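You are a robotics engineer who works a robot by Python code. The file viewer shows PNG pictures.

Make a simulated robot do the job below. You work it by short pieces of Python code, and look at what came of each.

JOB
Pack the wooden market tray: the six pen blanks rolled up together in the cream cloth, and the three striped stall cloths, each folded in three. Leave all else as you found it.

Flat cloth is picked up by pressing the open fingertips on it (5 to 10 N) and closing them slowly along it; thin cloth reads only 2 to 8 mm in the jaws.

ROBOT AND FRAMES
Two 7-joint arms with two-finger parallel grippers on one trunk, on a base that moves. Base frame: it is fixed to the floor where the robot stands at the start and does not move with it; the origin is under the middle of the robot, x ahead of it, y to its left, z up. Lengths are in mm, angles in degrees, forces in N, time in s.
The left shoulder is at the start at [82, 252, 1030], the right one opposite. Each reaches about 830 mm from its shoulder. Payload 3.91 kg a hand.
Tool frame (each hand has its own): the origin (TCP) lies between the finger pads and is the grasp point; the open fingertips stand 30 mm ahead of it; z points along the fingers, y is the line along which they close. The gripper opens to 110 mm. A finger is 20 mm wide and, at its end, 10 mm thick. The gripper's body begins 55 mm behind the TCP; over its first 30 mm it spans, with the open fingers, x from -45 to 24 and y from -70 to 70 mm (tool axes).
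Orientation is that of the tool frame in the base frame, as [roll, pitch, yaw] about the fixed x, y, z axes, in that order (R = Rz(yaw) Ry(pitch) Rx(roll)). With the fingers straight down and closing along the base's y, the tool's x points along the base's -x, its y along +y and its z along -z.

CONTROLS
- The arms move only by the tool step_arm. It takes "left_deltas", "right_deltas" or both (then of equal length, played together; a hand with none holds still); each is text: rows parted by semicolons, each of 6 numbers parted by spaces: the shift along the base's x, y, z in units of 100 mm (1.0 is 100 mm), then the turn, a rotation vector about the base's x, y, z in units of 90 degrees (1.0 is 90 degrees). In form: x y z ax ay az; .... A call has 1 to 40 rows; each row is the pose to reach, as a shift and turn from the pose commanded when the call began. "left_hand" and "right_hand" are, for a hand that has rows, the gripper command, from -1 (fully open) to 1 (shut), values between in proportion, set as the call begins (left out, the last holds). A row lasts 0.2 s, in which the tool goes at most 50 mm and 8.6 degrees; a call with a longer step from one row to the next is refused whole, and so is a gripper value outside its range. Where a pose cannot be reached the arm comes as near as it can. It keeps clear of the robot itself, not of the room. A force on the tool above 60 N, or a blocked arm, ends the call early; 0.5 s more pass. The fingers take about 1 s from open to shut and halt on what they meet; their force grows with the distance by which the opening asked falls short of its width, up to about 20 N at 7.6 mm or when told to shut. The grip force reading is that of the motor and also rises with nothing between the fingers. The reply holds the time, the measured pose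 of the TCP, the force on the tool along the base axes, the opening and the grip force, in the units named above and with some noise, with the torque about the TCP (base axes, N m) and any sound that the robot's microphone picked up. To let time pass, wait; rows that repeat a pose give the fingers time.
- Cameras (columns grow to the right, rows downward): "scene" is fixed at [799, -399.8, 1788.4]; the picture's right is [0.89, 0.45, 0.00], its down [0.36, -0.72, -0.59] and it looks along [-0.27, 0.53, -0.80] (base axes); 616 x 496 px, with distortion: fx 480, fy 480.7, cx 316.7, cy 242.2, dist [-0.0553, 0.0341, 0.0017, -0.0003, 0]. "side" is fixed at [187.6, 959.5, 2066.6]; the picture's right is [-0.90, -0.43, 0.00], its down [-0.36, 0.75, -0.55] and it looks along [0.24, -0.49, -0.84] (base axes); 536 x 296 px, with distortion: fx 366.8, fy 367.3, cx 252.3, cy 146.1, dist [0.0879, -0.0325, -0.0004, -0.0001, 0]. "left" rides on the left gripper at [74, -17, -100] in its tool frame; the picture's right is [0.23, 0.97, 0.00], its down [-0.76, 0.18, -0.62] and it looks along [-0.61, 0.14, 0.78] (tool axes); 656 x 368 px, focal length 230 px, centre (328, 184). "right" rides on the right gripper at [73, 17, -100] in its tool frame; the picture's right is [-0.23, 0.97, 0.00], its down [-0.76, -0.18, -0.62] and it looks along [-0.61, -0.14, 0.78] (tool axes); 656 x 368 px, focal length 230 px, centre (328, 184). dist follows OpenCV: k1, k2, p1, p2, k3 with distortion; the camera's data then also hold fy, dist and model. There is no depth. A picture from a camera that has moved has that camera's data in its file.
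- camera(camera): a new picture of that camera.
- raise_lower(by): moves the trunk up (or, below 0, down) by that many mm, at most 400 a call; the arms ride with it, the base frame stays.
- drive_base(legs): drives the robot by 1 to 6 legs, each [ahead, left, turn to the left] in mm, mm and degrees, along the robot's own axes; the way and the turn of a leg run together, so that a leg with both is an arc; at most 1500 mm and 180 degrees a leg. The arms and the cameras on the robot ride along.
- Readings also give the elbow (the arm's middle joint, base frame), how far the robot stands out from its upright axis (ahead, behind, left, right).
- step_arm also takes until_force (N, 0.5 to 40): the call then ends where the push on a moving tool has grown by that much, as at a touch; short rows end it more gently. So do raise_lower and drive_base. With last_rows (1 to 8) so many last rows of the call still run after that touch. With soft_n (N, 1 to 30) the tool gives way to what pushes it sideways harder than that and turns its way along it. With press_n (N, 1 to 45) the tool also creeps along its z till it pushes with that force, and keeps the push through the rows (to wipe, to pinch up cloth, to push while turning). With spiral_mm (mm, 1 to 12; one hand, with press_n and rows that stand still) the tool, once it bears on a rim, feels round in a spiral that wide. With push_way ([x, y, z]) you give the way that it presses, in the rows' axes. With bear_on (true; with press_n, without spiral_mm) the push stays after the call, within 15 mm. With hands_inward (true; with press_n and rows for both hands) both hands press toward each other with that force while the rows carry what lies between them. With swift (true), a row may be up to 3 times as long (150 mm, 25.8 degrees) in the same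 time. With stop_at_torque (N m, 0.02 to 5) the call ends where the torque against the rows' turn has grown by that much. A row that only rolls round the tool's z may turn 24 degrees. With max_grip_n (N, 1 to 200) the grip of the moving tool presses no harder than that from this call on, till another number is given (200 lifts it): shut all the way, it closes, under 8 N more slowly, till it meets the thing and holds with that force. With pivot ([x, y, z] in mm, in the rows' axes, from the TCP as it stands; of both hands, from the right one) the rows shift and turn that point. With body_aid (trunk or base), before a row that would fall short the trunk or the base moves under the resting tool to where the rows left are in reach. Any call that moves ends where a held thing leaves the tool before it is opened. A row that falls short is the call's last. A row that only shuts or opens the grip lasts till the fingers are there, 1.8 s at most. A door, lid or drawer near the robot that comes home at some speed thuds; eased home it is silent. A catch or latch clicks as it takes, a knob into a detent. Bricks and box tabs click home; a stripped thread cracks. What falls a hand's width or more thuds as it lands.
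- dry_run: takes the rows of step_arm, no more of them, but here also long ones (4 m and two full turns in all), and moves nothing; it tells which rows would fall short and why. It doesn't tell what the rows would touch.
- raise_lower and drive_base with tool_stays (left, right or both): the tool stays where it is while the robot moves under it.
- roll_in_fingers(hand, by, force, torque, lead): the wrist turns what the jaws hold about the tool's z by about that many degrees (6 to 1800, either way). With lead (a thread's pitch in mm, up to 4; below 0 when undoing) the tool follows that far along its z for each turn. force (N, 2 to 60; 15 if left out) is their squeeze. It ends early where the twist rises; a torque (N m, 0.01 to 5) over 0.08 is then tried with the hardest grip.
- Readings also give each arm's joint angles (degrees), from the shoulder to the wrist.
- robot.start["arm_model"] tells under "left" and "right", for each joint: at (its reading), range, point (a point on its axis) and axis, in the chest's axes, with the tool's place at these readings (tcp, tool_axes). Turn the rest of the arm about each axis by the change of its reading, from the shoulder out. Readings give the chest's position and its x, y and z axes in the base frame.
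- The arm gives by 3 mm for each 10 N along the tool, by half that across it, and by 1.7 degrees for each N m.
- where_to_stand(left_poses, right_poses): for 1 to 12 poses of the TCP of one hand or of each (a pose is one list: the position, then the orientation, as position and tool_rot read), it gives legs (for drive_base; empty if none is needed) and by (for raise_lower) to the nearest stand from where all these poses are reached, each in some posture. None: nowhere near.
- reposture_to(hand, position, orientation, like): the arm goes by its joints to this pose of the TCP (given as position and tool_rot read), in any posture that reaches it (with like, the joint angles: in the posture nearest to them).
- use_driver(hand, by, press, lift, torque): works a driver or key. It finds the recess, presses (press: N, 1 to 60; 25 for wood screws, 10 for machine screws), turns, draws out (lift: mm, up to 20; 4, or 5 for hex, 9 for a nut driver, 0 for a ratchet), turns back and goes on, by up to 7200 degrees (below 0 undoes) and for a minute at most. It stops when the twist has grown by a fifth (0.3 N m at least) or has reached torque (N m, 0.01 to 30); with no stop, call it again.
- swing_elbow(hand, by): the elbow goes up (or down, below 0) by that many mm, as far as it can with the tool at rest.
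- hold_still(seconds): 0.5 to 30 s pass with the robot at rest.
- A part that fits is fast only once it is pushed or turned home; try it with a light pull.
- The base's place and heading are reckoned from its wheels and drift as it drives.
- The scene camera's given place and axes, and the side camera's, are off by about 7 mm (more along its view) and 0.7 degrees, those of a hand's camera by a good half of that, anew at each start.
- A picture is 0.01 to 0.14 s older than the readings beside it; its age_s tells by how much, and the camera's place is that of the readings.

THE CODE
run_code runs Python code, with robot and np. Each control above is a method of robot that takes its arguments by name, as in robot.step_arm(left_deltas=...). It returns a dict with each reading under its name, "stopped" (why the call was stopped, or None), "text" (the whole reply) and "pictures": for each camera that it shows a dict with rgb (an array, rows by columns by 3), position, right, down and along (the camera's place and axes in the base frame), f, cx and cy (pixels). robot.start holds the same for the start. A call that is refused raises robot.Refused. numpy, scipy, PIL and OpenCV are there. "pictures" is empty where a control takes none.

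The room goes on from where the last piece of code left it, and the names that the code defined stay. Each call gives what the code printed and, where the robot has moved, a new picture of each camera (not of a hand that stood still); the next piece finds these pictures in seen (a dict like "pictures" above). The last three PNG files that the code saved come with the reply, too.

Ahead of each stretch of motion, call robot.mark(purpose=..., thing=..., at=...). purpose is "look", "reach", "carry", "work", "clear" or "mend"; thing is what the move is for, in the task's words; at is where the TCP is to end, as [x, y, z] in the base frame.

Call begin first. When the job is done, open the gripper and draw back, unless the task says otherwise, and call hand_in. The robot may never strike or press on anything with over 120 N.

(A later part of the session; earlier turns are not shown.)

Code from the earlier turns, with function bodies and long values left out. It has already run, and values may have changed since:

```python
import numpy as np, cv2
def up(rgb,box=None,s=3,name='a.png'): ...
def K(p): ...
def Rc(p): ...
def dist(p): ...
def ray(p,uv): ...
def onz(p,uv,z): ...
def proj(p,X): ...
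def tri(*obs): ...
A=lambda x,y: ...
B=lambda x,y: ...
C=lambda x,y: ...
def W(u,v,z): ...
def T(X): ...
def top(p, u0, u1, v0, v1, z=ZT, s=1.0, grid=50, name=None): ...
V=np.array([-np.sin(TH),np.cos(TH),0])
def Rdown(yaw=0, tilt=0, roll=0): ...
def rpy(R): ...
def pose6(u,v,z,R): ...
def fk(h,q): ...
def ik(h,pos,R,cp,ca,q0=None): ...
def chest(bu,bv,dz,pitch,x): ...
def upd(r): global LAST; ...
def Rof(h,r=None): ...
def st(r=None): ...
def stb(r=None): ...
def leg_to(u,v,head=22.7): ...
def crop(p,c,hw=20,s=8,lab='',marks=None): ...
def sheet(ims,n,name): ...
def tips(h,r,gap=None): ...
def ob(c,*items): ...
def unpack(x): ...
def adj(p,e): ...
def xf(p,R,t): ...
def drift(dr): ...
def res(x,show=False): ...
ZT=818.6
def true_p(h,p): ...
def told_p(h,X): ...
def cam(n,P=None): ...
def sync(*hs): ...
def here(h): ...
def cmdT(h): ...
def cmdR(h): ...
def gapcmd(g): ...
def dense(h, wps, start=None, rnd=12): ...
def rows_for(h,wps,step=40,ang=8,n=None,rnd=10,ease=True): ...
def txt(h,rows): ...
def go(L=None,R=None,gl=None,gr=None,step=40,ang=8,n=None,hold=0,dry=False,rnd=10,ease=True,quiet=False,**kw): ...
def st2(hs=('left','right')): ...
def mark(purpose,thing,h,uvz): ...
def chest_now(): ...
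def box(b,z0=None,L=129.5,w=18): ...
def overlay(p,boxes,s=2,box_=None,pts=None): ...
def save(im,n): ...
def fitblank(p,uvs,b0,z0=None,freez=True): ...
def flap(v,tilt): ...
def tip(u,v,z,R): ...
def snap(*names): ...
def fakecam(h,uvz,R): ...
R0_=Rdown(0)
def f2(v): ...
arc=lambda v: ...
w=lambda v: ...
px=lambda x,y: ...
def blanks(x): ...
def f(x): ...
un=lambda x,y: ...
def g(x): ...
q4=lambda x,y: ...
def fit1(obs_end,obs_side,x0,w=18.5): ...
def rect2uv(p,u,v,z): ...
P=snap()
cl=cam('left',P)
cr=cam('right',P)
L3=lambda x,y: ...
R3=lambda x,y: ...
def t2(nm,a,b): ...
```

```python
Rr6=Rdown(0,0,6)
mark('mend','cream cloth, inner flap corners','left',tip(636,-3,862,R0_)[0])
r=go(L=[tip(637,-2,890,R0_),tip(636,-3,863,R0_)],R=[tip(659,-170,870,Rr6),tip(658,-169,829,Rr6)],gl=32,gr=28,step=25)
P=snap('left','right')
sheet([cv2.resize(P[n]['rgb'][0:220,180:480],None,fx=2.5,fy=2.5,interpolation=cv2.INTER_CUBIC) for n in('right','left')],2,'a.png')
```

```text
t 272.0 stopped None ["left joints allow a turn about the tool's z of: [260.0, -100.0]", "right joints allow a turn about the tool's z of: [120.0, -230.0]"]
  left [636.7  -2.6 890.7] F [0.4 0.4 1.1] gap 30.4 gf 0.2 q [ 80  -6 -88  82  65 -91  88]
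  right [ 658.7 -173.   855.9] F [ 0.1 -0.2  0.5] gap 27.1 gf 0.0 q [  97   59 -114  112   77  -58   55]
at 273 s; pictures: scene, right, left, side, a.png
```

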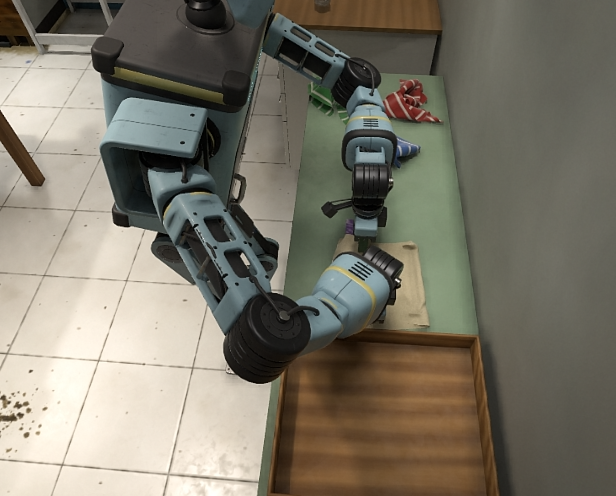

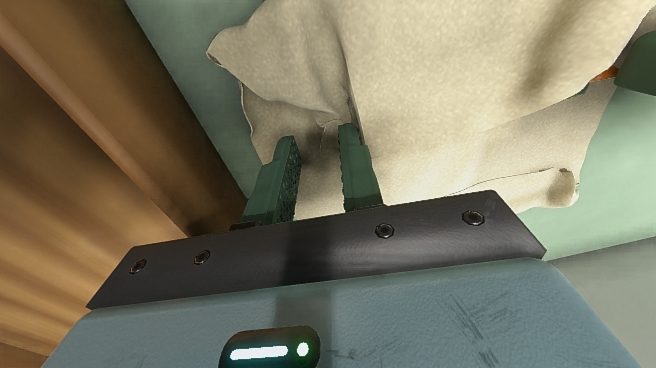

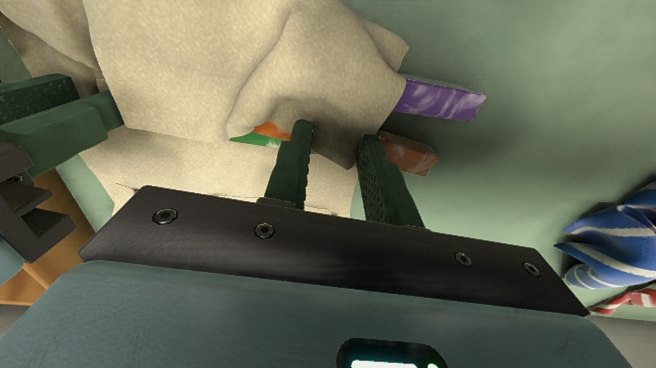

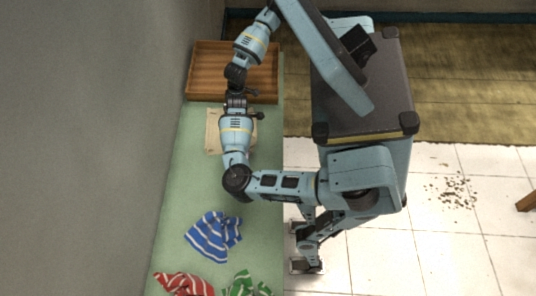

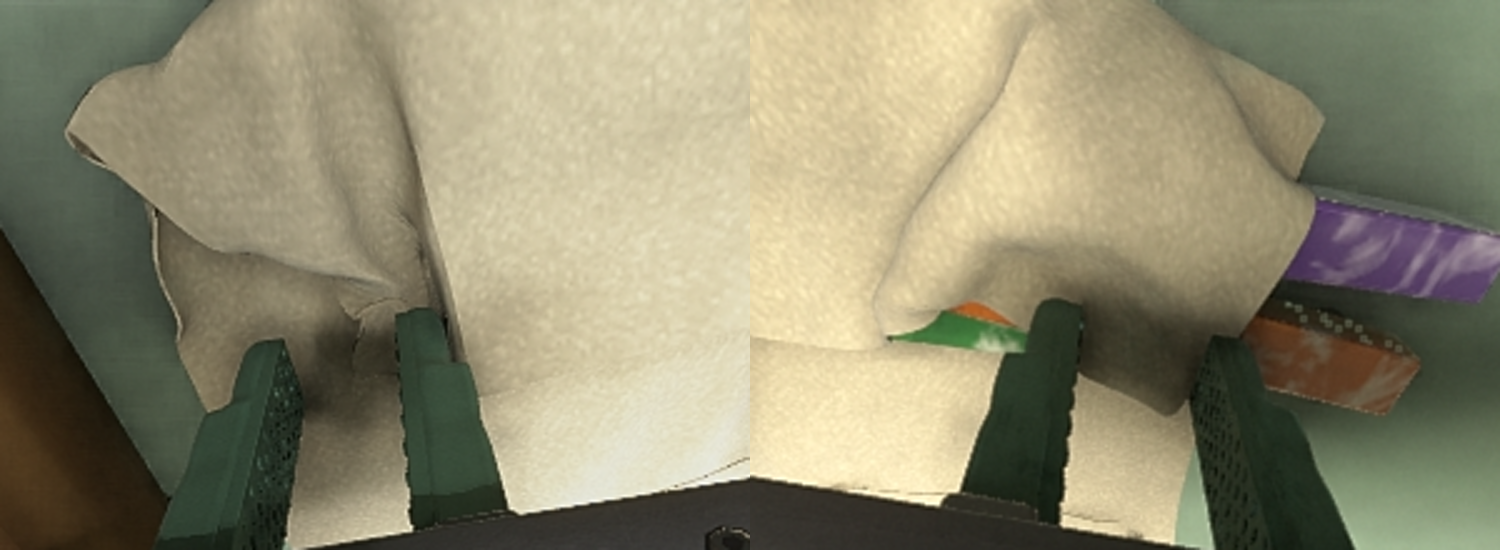

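```python
r=go(R=[tip(658,-163,828,Rr6)],gr=0,n=4,max_grip_n=20)
r=go(L=[],gl=0,n=6,press_n=4,max_grip_n=20)
P=snap('left','right')
sheet([cv2.resize(P[n]['rgb'][0:220,180:480],None,fx=2.5,fy=2.5,interpolation=cv2.INTER_CUBIC) for n in('right','left')],2,'a.png');st2()
```

```text
t 274.6 stopped None ["right joints allow a turn about the tool's z of: [120.0, -230.0]"]
  right [ 658.2 -166.6  856.2] F [-0.6  0.2  3.4] gap 1.7 gf 11.4 q [  97   59 -114  112   76  -58   56]
t 276.6 stopped None ["left joints allow a turn about the tool's z of: [260.0, -100.0]"]
  left [636.2  -2.  887.6] F [0.3 1.2 5.1] gap 0.0 gf 14.2 q [ 80  -6 -88  82  65 -91  88]
t 276.6 stopped None ["left joints allow a turn about the tool's z of: [260.0, -100.0]"]
  left [636.2  -2.  887.6] F [0.3 1.2 5.1] gap 0.0 gf 14.2 q [ 80  -6 -88  82  65 -91  88]
  right [ 658.1 -166.7  856.2] F [-0.2  0.2  3.2] gap 1.7 gf 11.3 q [  97   59 -114  112   76  -58   56]
at 277 s; pictures: scene, right, left, side, a.png
```

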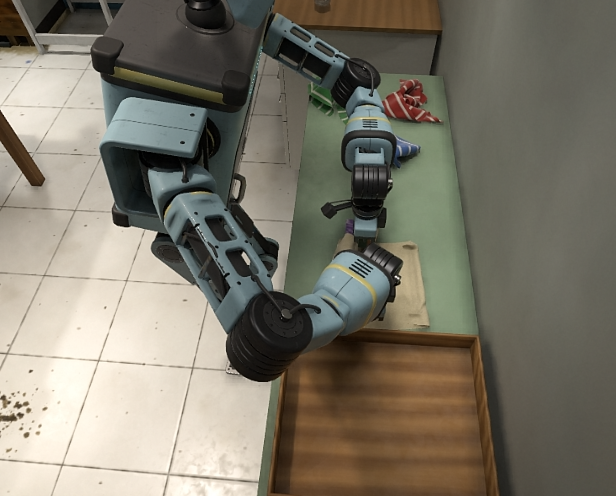

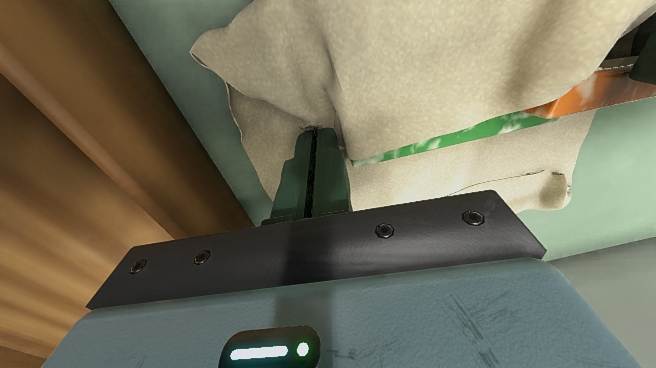

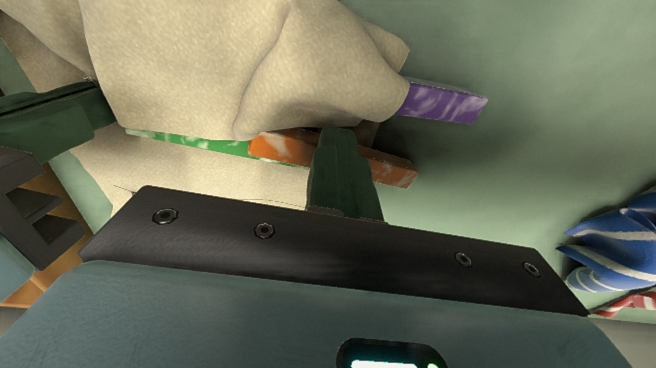

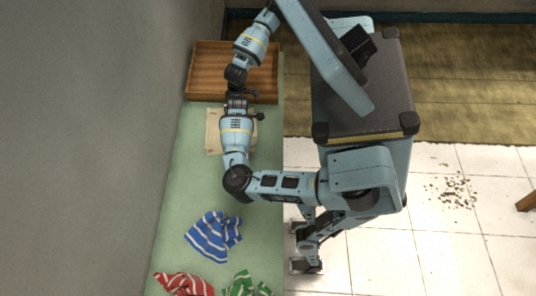

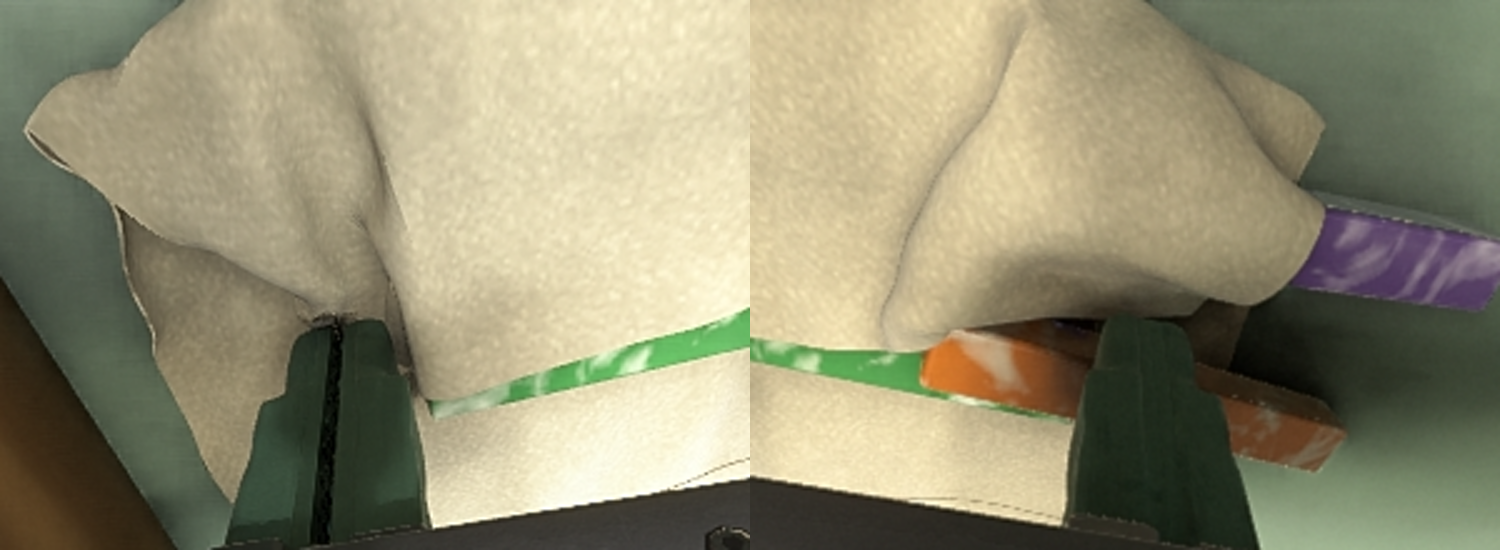

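```python
mark('mend','cream cloth, inner flap opened','right',tip(570,-180,915,R0_)[0])
r=go(L=[tip(636,0,885,R0_),tip(625,20,905,R0_)],R=[tip(652,-170,870,Rr6),tip(615,-180,910,R0_),tip(570,-185,915,R0_)],gl=50,step=22)
P=snap()
up(P['left']['rgb'],(0,0,460,280),3,'a.png');up(P['right']['rgb'],(196,0,656,280),3,'b.png')
```

```text
t 278.6 stopped None ["left joints allow a turn about the tool's z of: [260.0, -90.0]", "right joints allow a turn about the tool's z of: [100.0, -240.0]"]
  left [625.9  20.  933.9] F [ 0.3 -0.  -0.1] gap 50.4 gf 0.0 q [ 83  -2 -84  92  68 -97  92]
  right [ 570.5 -185.   942.1] F [0.2 0.4 0.3] gap 1.7 gf 12.0 q [ 107   73 -114  137   74  -75   66]
at 279 s; pictures: scene, right, left, side, a.png, b.png
```

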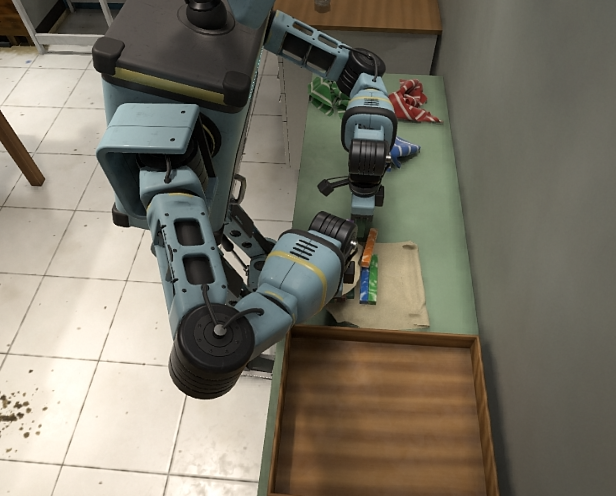

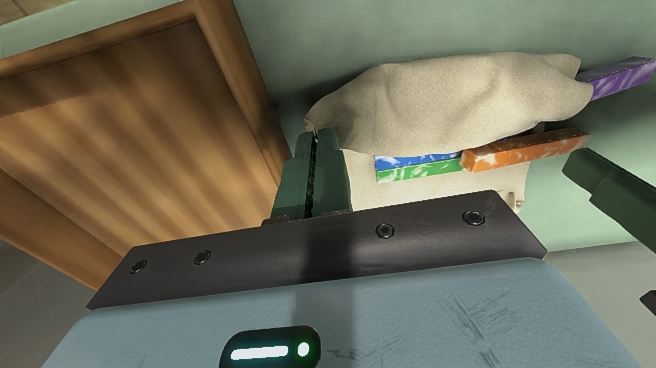

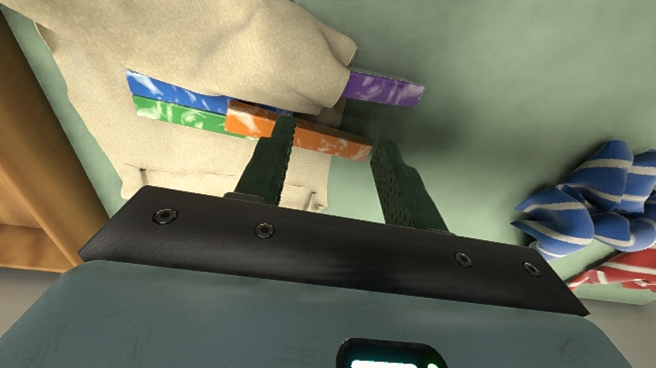

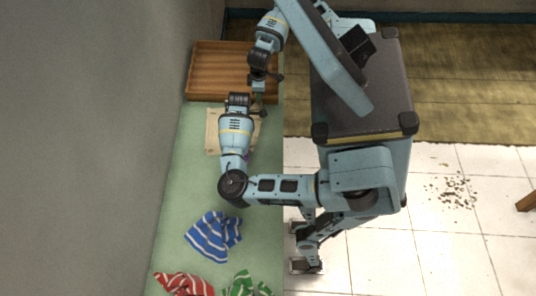

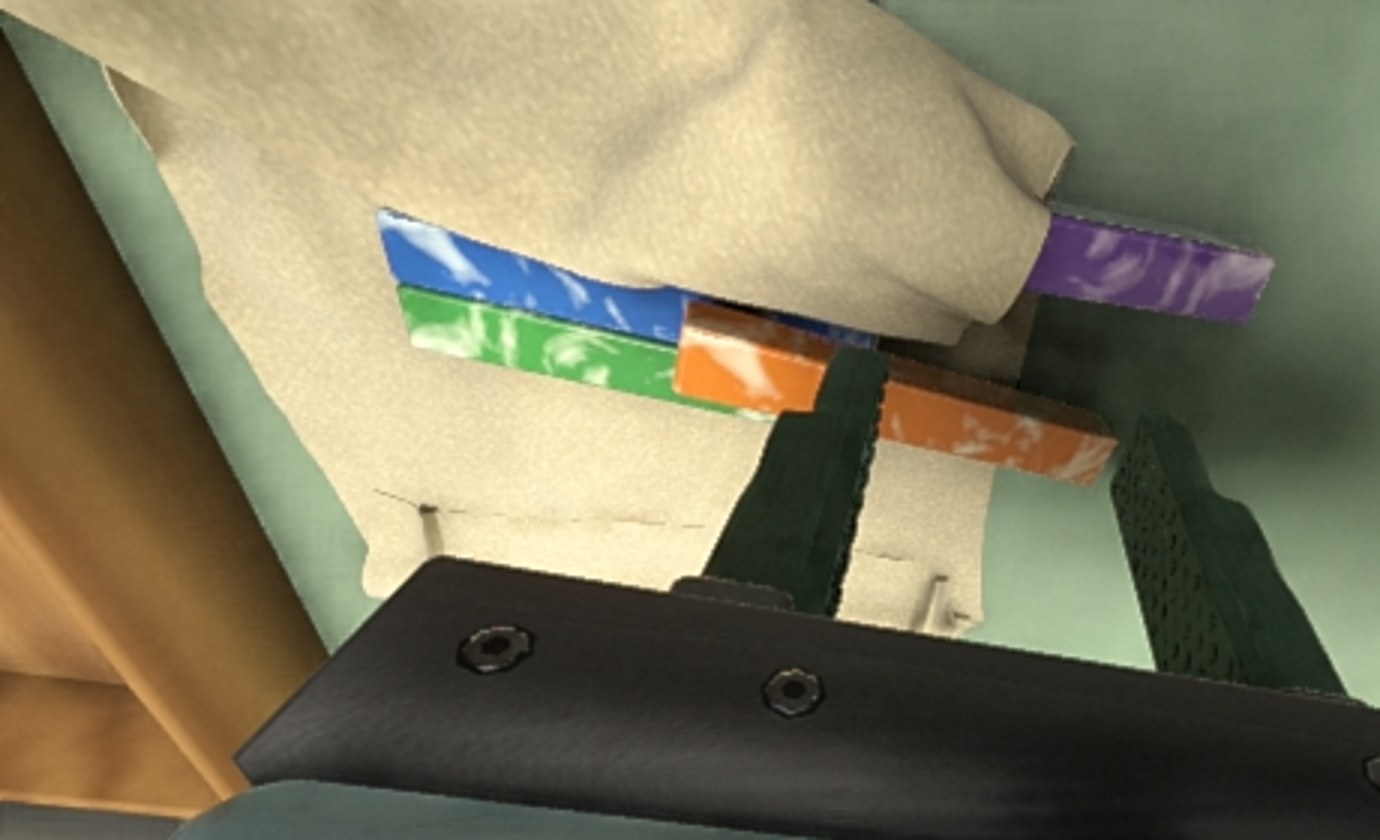

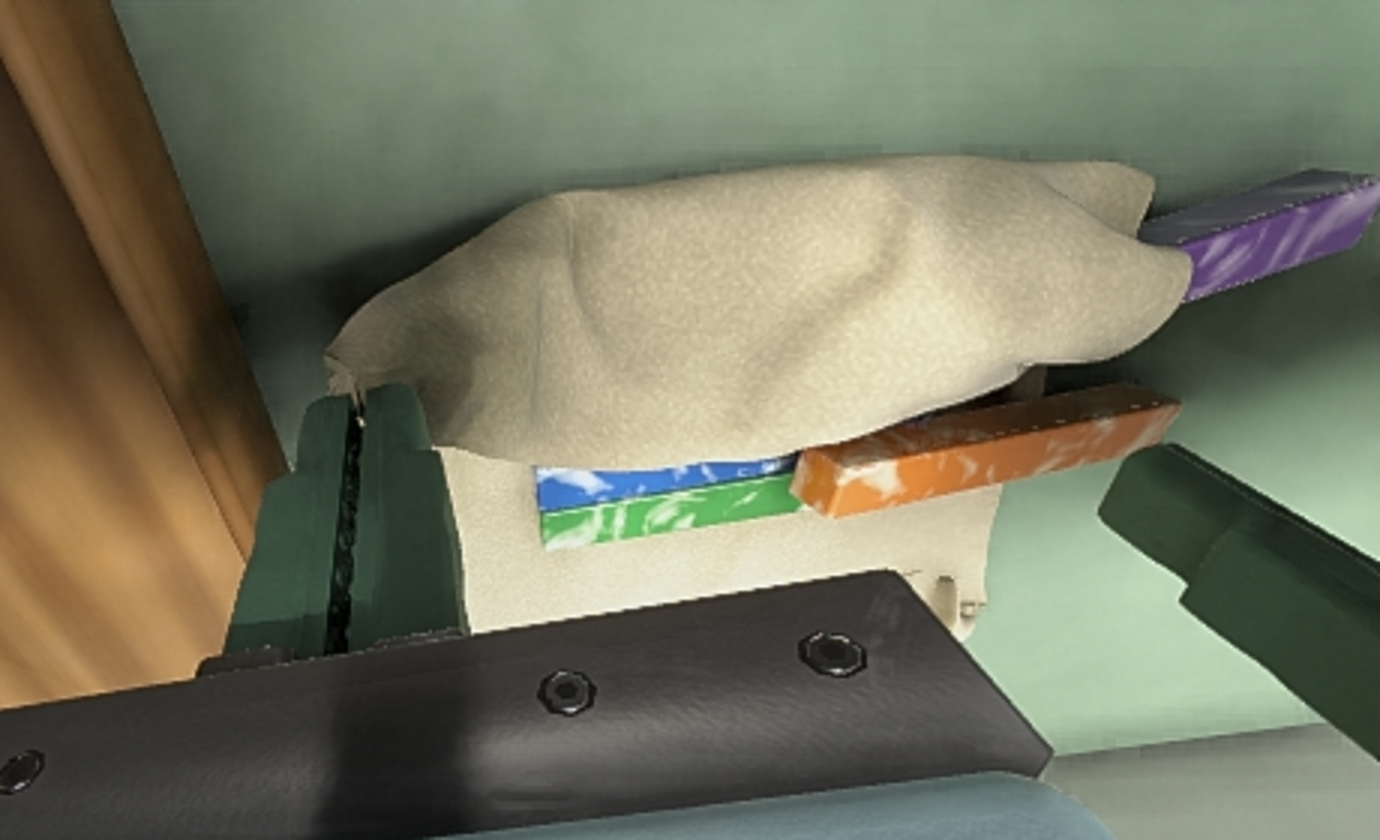

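```python
cl=cam('left',P);cr=cam('right',P)
t2('hood edge on purple near',(1048,205),(1190,255));t2('hood far',(1000,318),(1150,340));t2('corner',(958,343),(1028,365));t2('near fold',(1075,143),(1152,178))
t2('orange inner top near',(682,345),(838,462));t2('orange inner top far',(674,392),(835,517));t2('orange outer near',(1117,440),(1180,405))
t2('green end far',(412,347),(542,550));t2('green/blue',(398,286),(541,512))
for q in ((1245,322),(1272,258)): print('purple',T(onz(cl,L3(*q),ZT+18)).round(1))
for q in ((1095,484),(1117,440)): print('orange',T(onz(cl,L3(*q),ZT+18)).round(1))
for q in ((412,347),(398,286),(378,212),(765,417),(878,345)): print('row',T(onz(cl,L3(*q),ZT+21)).round(1))
```

```text
hood edge on purple near [593.8  22.2 860. ] 2.6
hood far [617.3  18.3 863.2] 0.2
corner [635.4  11.2 836.6] 0.8
near fold [582.8  28.4 834.7] 1.9
orange inner top near [640.5 -56.9 862.6] 1.3
orange inner top far [653.4 -58.4 868.8] 1.3
orange outer near [659.3  66.4 835.3] 2.6
green end far [ 675.2 -145.   834. ] 1.2
green/blue [ 656.9 -143.7  834.4] 1.2
purple [612.1  89.1 836.6]
purple [594.6  88.3 836.6]
orange [673.2  65.  836.6]
orange [656.   66.5 836.6]
row [ 670.6 -140.   839.6]
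row [ 653.1 -139.   839.6]
row [ 634.3 -138.7  839.6]
row [670.8 -41.7 839.6]
row [640.7 -11.2 839.6]
at 279 s; pictures: none, as the robot has not moved
```

```python
R14=Rdown(-90,14)
mark('mend','purple pen blank','left',tip(603.5,55,831,R14)[0])
r=go(L=[((606,62,915),R14),tip(603.5,55,831,R14)],gl=36,step=35,quiet=True)
P=snap('left');up(np.ascontiguousarray(P['left']['rgb'][::-1,::-1]),(120,110,540,368),3,'a.png')
r=go(L=[],gl=0,n=3,max_grip_n=20)
```

```text
t 282.9 stopped None ["left joints allow a turn about the tool's z of: [190.0, -210.0]"]
  left [603.7  62.1 858.4] F [0.2 0.5 0.5] gap 18.3 gf 20.1 q [ 82  13 -98 104  63 -70   6]
at 283 s; pictures: scene, left, side, a.png
```

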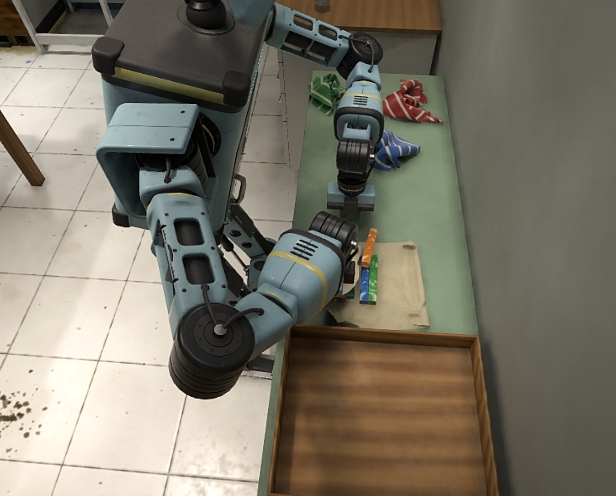

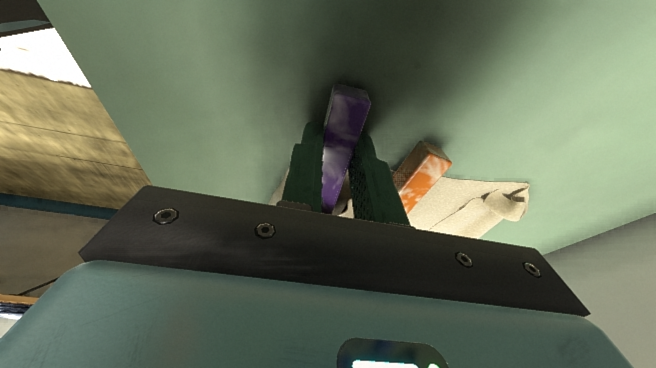

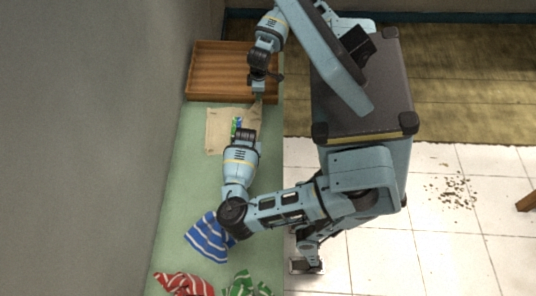

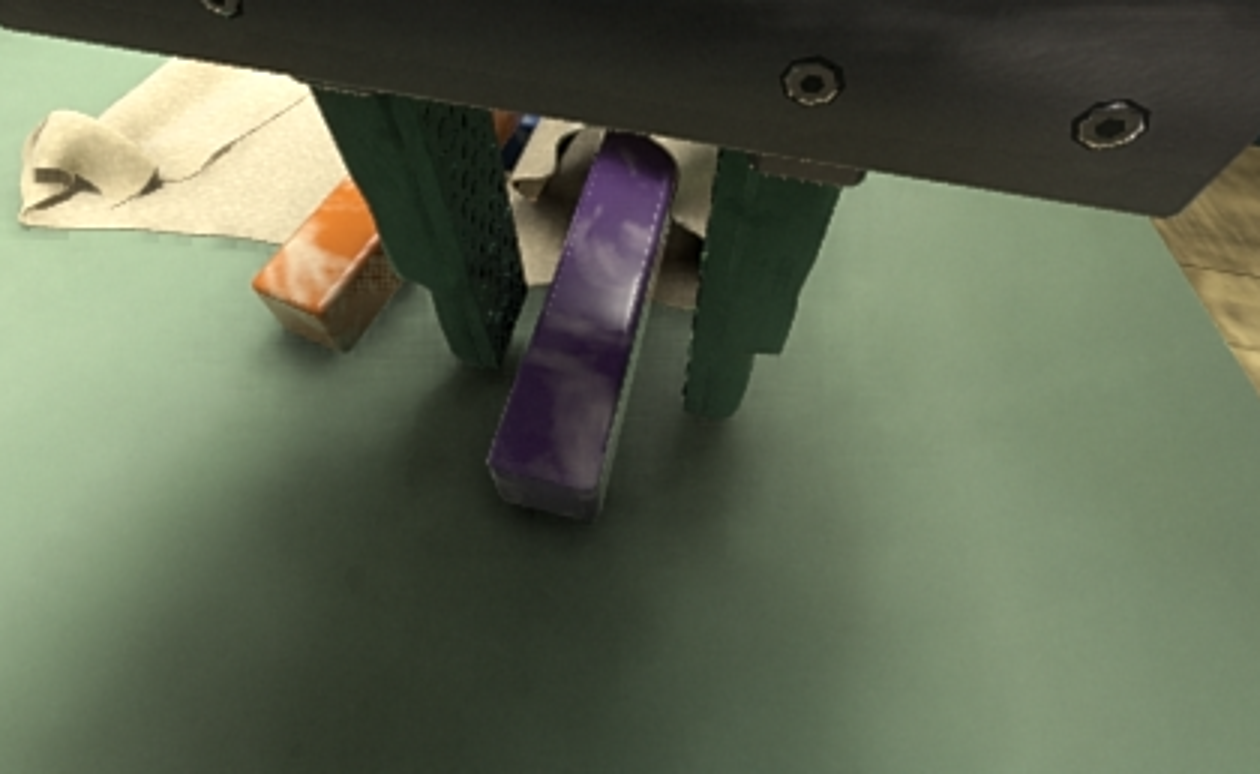

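```python
R4=Rdown(-90,4)
Lw=[tip(600,45,858,R14),tip(565,42,862,R14),tip(530,42,848,R4)]
Rw=[tip(545,-185,900,R0_),tip(522,-183,872,Rdown(0,-5))]
go(L=Lw,R=Rw,dry=True,step=20)
mark('mend','cream cloth, inner flap opened','left',tip(530,42,848,R4)[0])
r=go(L=Lw,R=Rw,step=20)
P=snap()
up(P['right']['rgb'],(196,0,656,280),3,'b.png')
sheet([top(cam(n,P),470,790,-240,140,z=ZT+20,s=2) for n in('side','scene','left','right')],2,'c.png')
```

```text
dry 7 every row is in reach
t 284.8 stopped None ["left joints allow a turn about the tool's z of: [200.0, -180.0]", "right joints allow a turn about the tool's z of: [100.0, -240.0]"]
  left [530.9  43.4 876.3] F [ 0.2  0.5 -0.3] gap 18.1 gf 20.0 q [  84    2 -101  109   64  -83   20]
  right [ 525.3 -183.3  899.8] F [0.1 0.1 0. ] gap 1.7 gf 11.5 q [ 100   73 -117  138   68  -72   69]
at 285 s; pictures: scene, right, left, side, b.png, c.png
```

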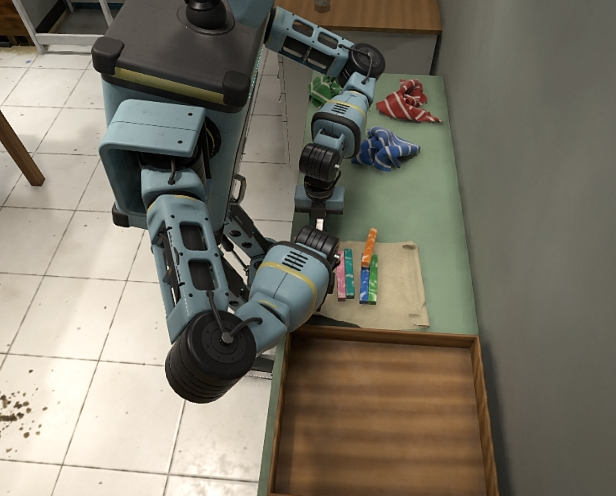

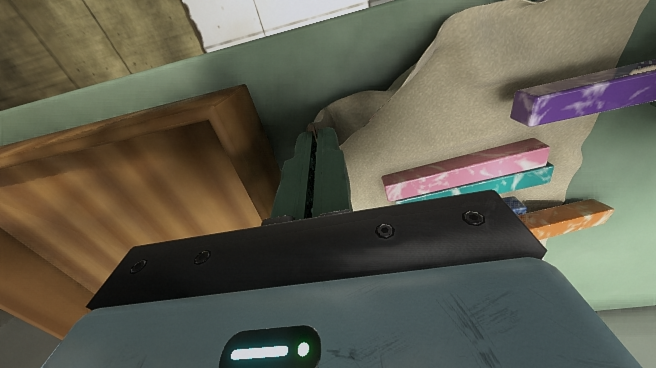

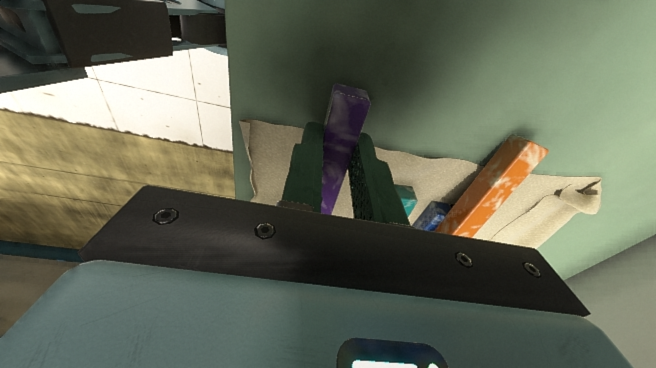

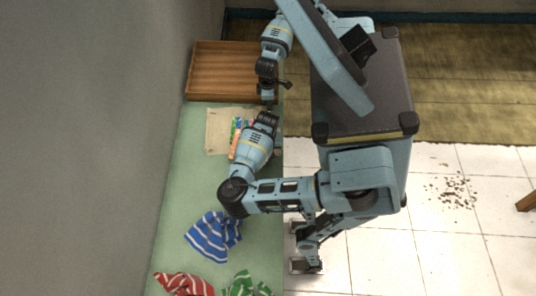

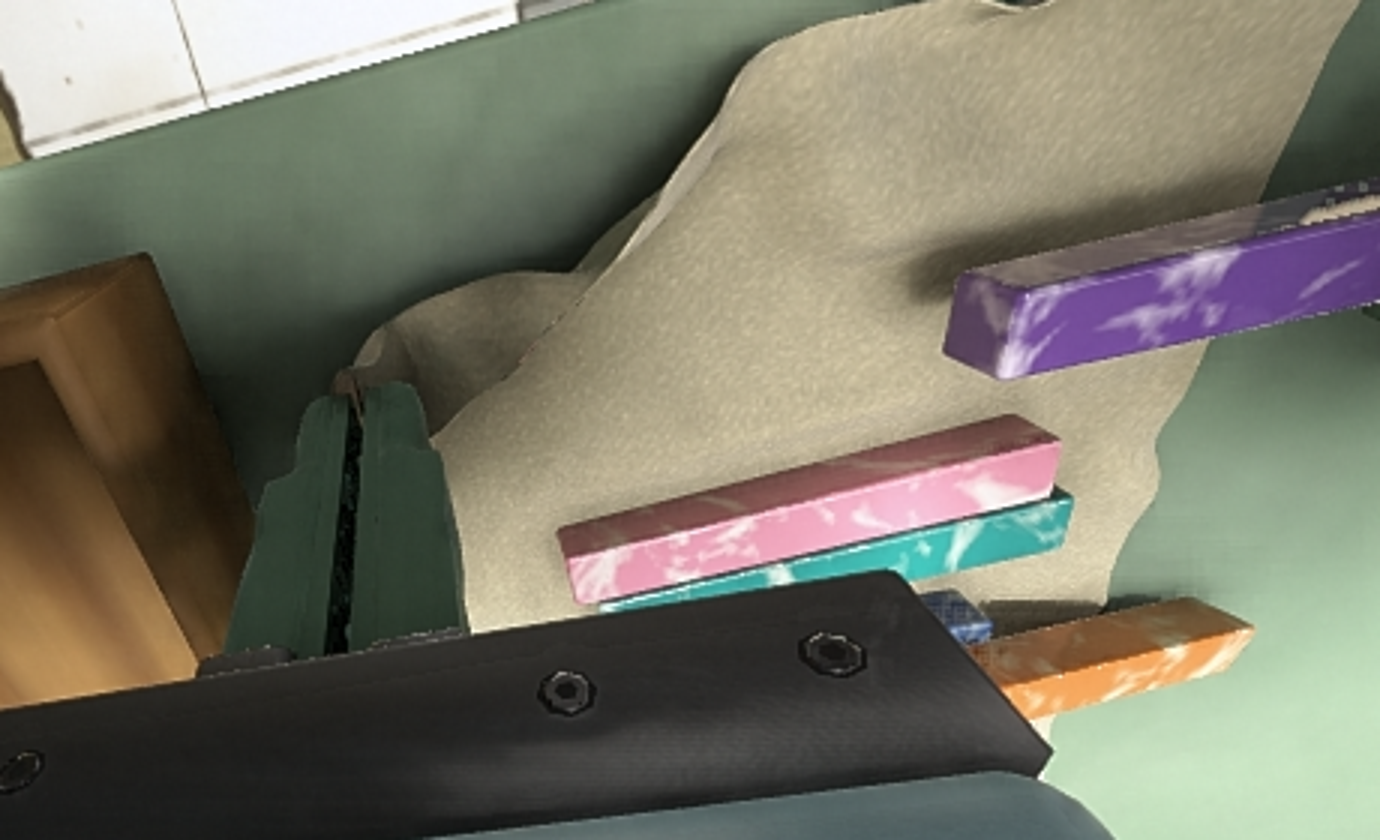

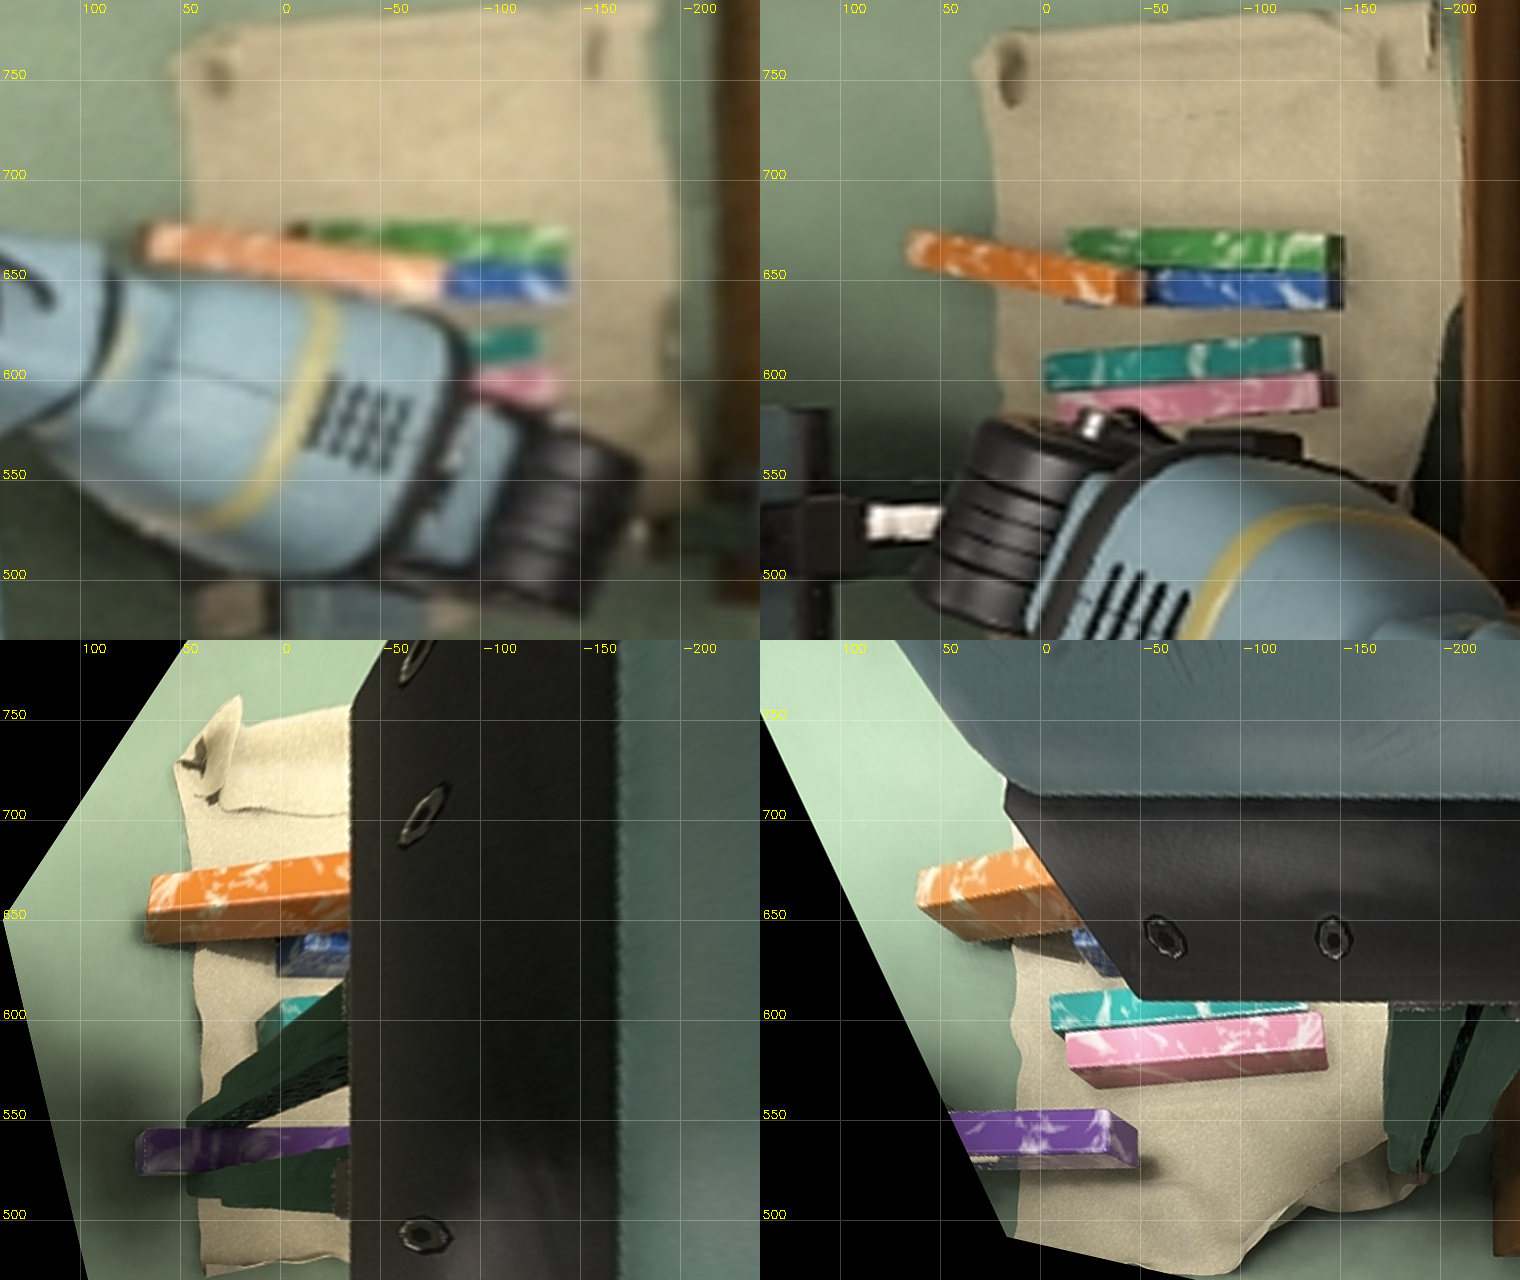

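```python
cl=cam('left',P);cr=cam('right',P);csn=cam('scene',P)
def onv(p,uv,v):
    o,d=ray(p,uv);t=(v-o@V)/(d@V);return T(o+d*t)
for q in ((1028,290),(1003,378),(958,272),(945,352)): print('purple tip',onv(cr,R3(*q),-53).round(1))
for nm,q in dict(pinkLn=(1060,442),pinkLf=(1052,497),pinkRn=(568,558),pinkRf=(578,603),tealLn=(1074,497),tealLf=(1064,543),tealRn=(600,606)).items(): print(nm,T(onz(cr,R3(*q),ZT+20)).round(1))
up(np.ascontiguousarray(P['left']['rgb'][::-1,::-1]),(30,110,450,310),3,'a.png')
print(cmdT('left'),here('left'))
```

```text
purple tip [523.3 -53.  865.2]
purple tip [541.3 -53.  864.8]
purple tip [524.2 -53.  845.1]
purple tip [541.8 -53.  846.4]
pinkLn [577.2 -13.9 838.6]
pinkLf [594.5 -11.2 838.6]
pinkRn [ 586.7 -141.3  838.6]
pinkRf [ 604.  -139.7  838.6]
tealLn [595.8  -5.4 838.6]
tealLf [611.5  -3.6 838.6]
tealRn [ 606.6 -133.3  838.6]
[530.          44.09269421 877.92692151] [530.87079209  43.43158317 876.34879751]
at 285 s; pictures: a.png
```

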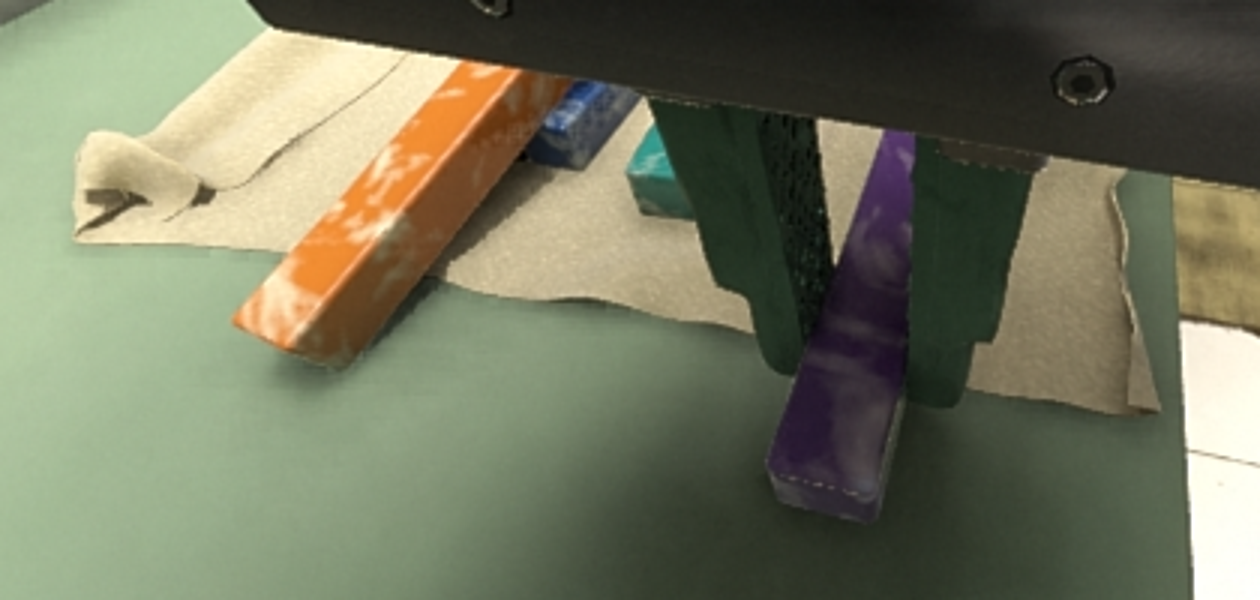

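```python
Rp1=Rdown(-85.5,1.5)
mark('mend','purple pen blank onto the row','left',tip(606.5,-44,844,Rp1)[0])
r=go(L=[tip(545,30,866,R4),tip(600,-36,868,Rp1),tip(606.5,-44,850,Rp1)],step=35,quiet=True)
r=go(L=[tip(606.5,-44,842,Rp1)],n=2,until_force=2)
r=go(L=[],gl=34,n=2,quiet=True)
Ro=Rdown(-98,13)
mark('mend','orange pen blank','left',tip(657,20,885,Ro)[0])
r=go(L=[tip(608,-40,885,Rp1),tip(657,20,885,Ro)],gl=40)
P=snap()
up(np.ascontiguousarray(P['left']['rgb'][::-1,::-1]),(130,110,550,368),3,'a.png')
sheet([top(cam(n,P),470,790,-240,140,z=ZT+20,s=2) for n in('side','scene','left','right')],2,'c.png')
```

```text
t 287.8 stopped stopped in row 2 (left hand): the force on the tool changed by as much as was asked; the commanded pose now lies on the row's line, as far along as the tool got ["left joints allow a turn about the tool's z of: [180.0, -170.0]", "stopped in row 2 (left hand): the force on the tool changed by as much as was asked; the commanded pose now lies on the row's line, as far along as the tool got"]
  left [606.5 -43.4 871.8] F [0.4 0.2 0.4] gap 18.1 gf 19.7 q [ 84 -13 -97  78  70 -82   8]
t 290.1 stopped None ["left joints allow a turn about the tool's z of: [160.0, -210.0]"]
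  left [658.3  26.5 914. ] F [ 0.1 -0.   0.3] gap 40.1 gf 0.1 q [ 86   6 -90  92  74 -76 -12]
at 290 s; pictures: scene, left, side, a.png, c.png
```

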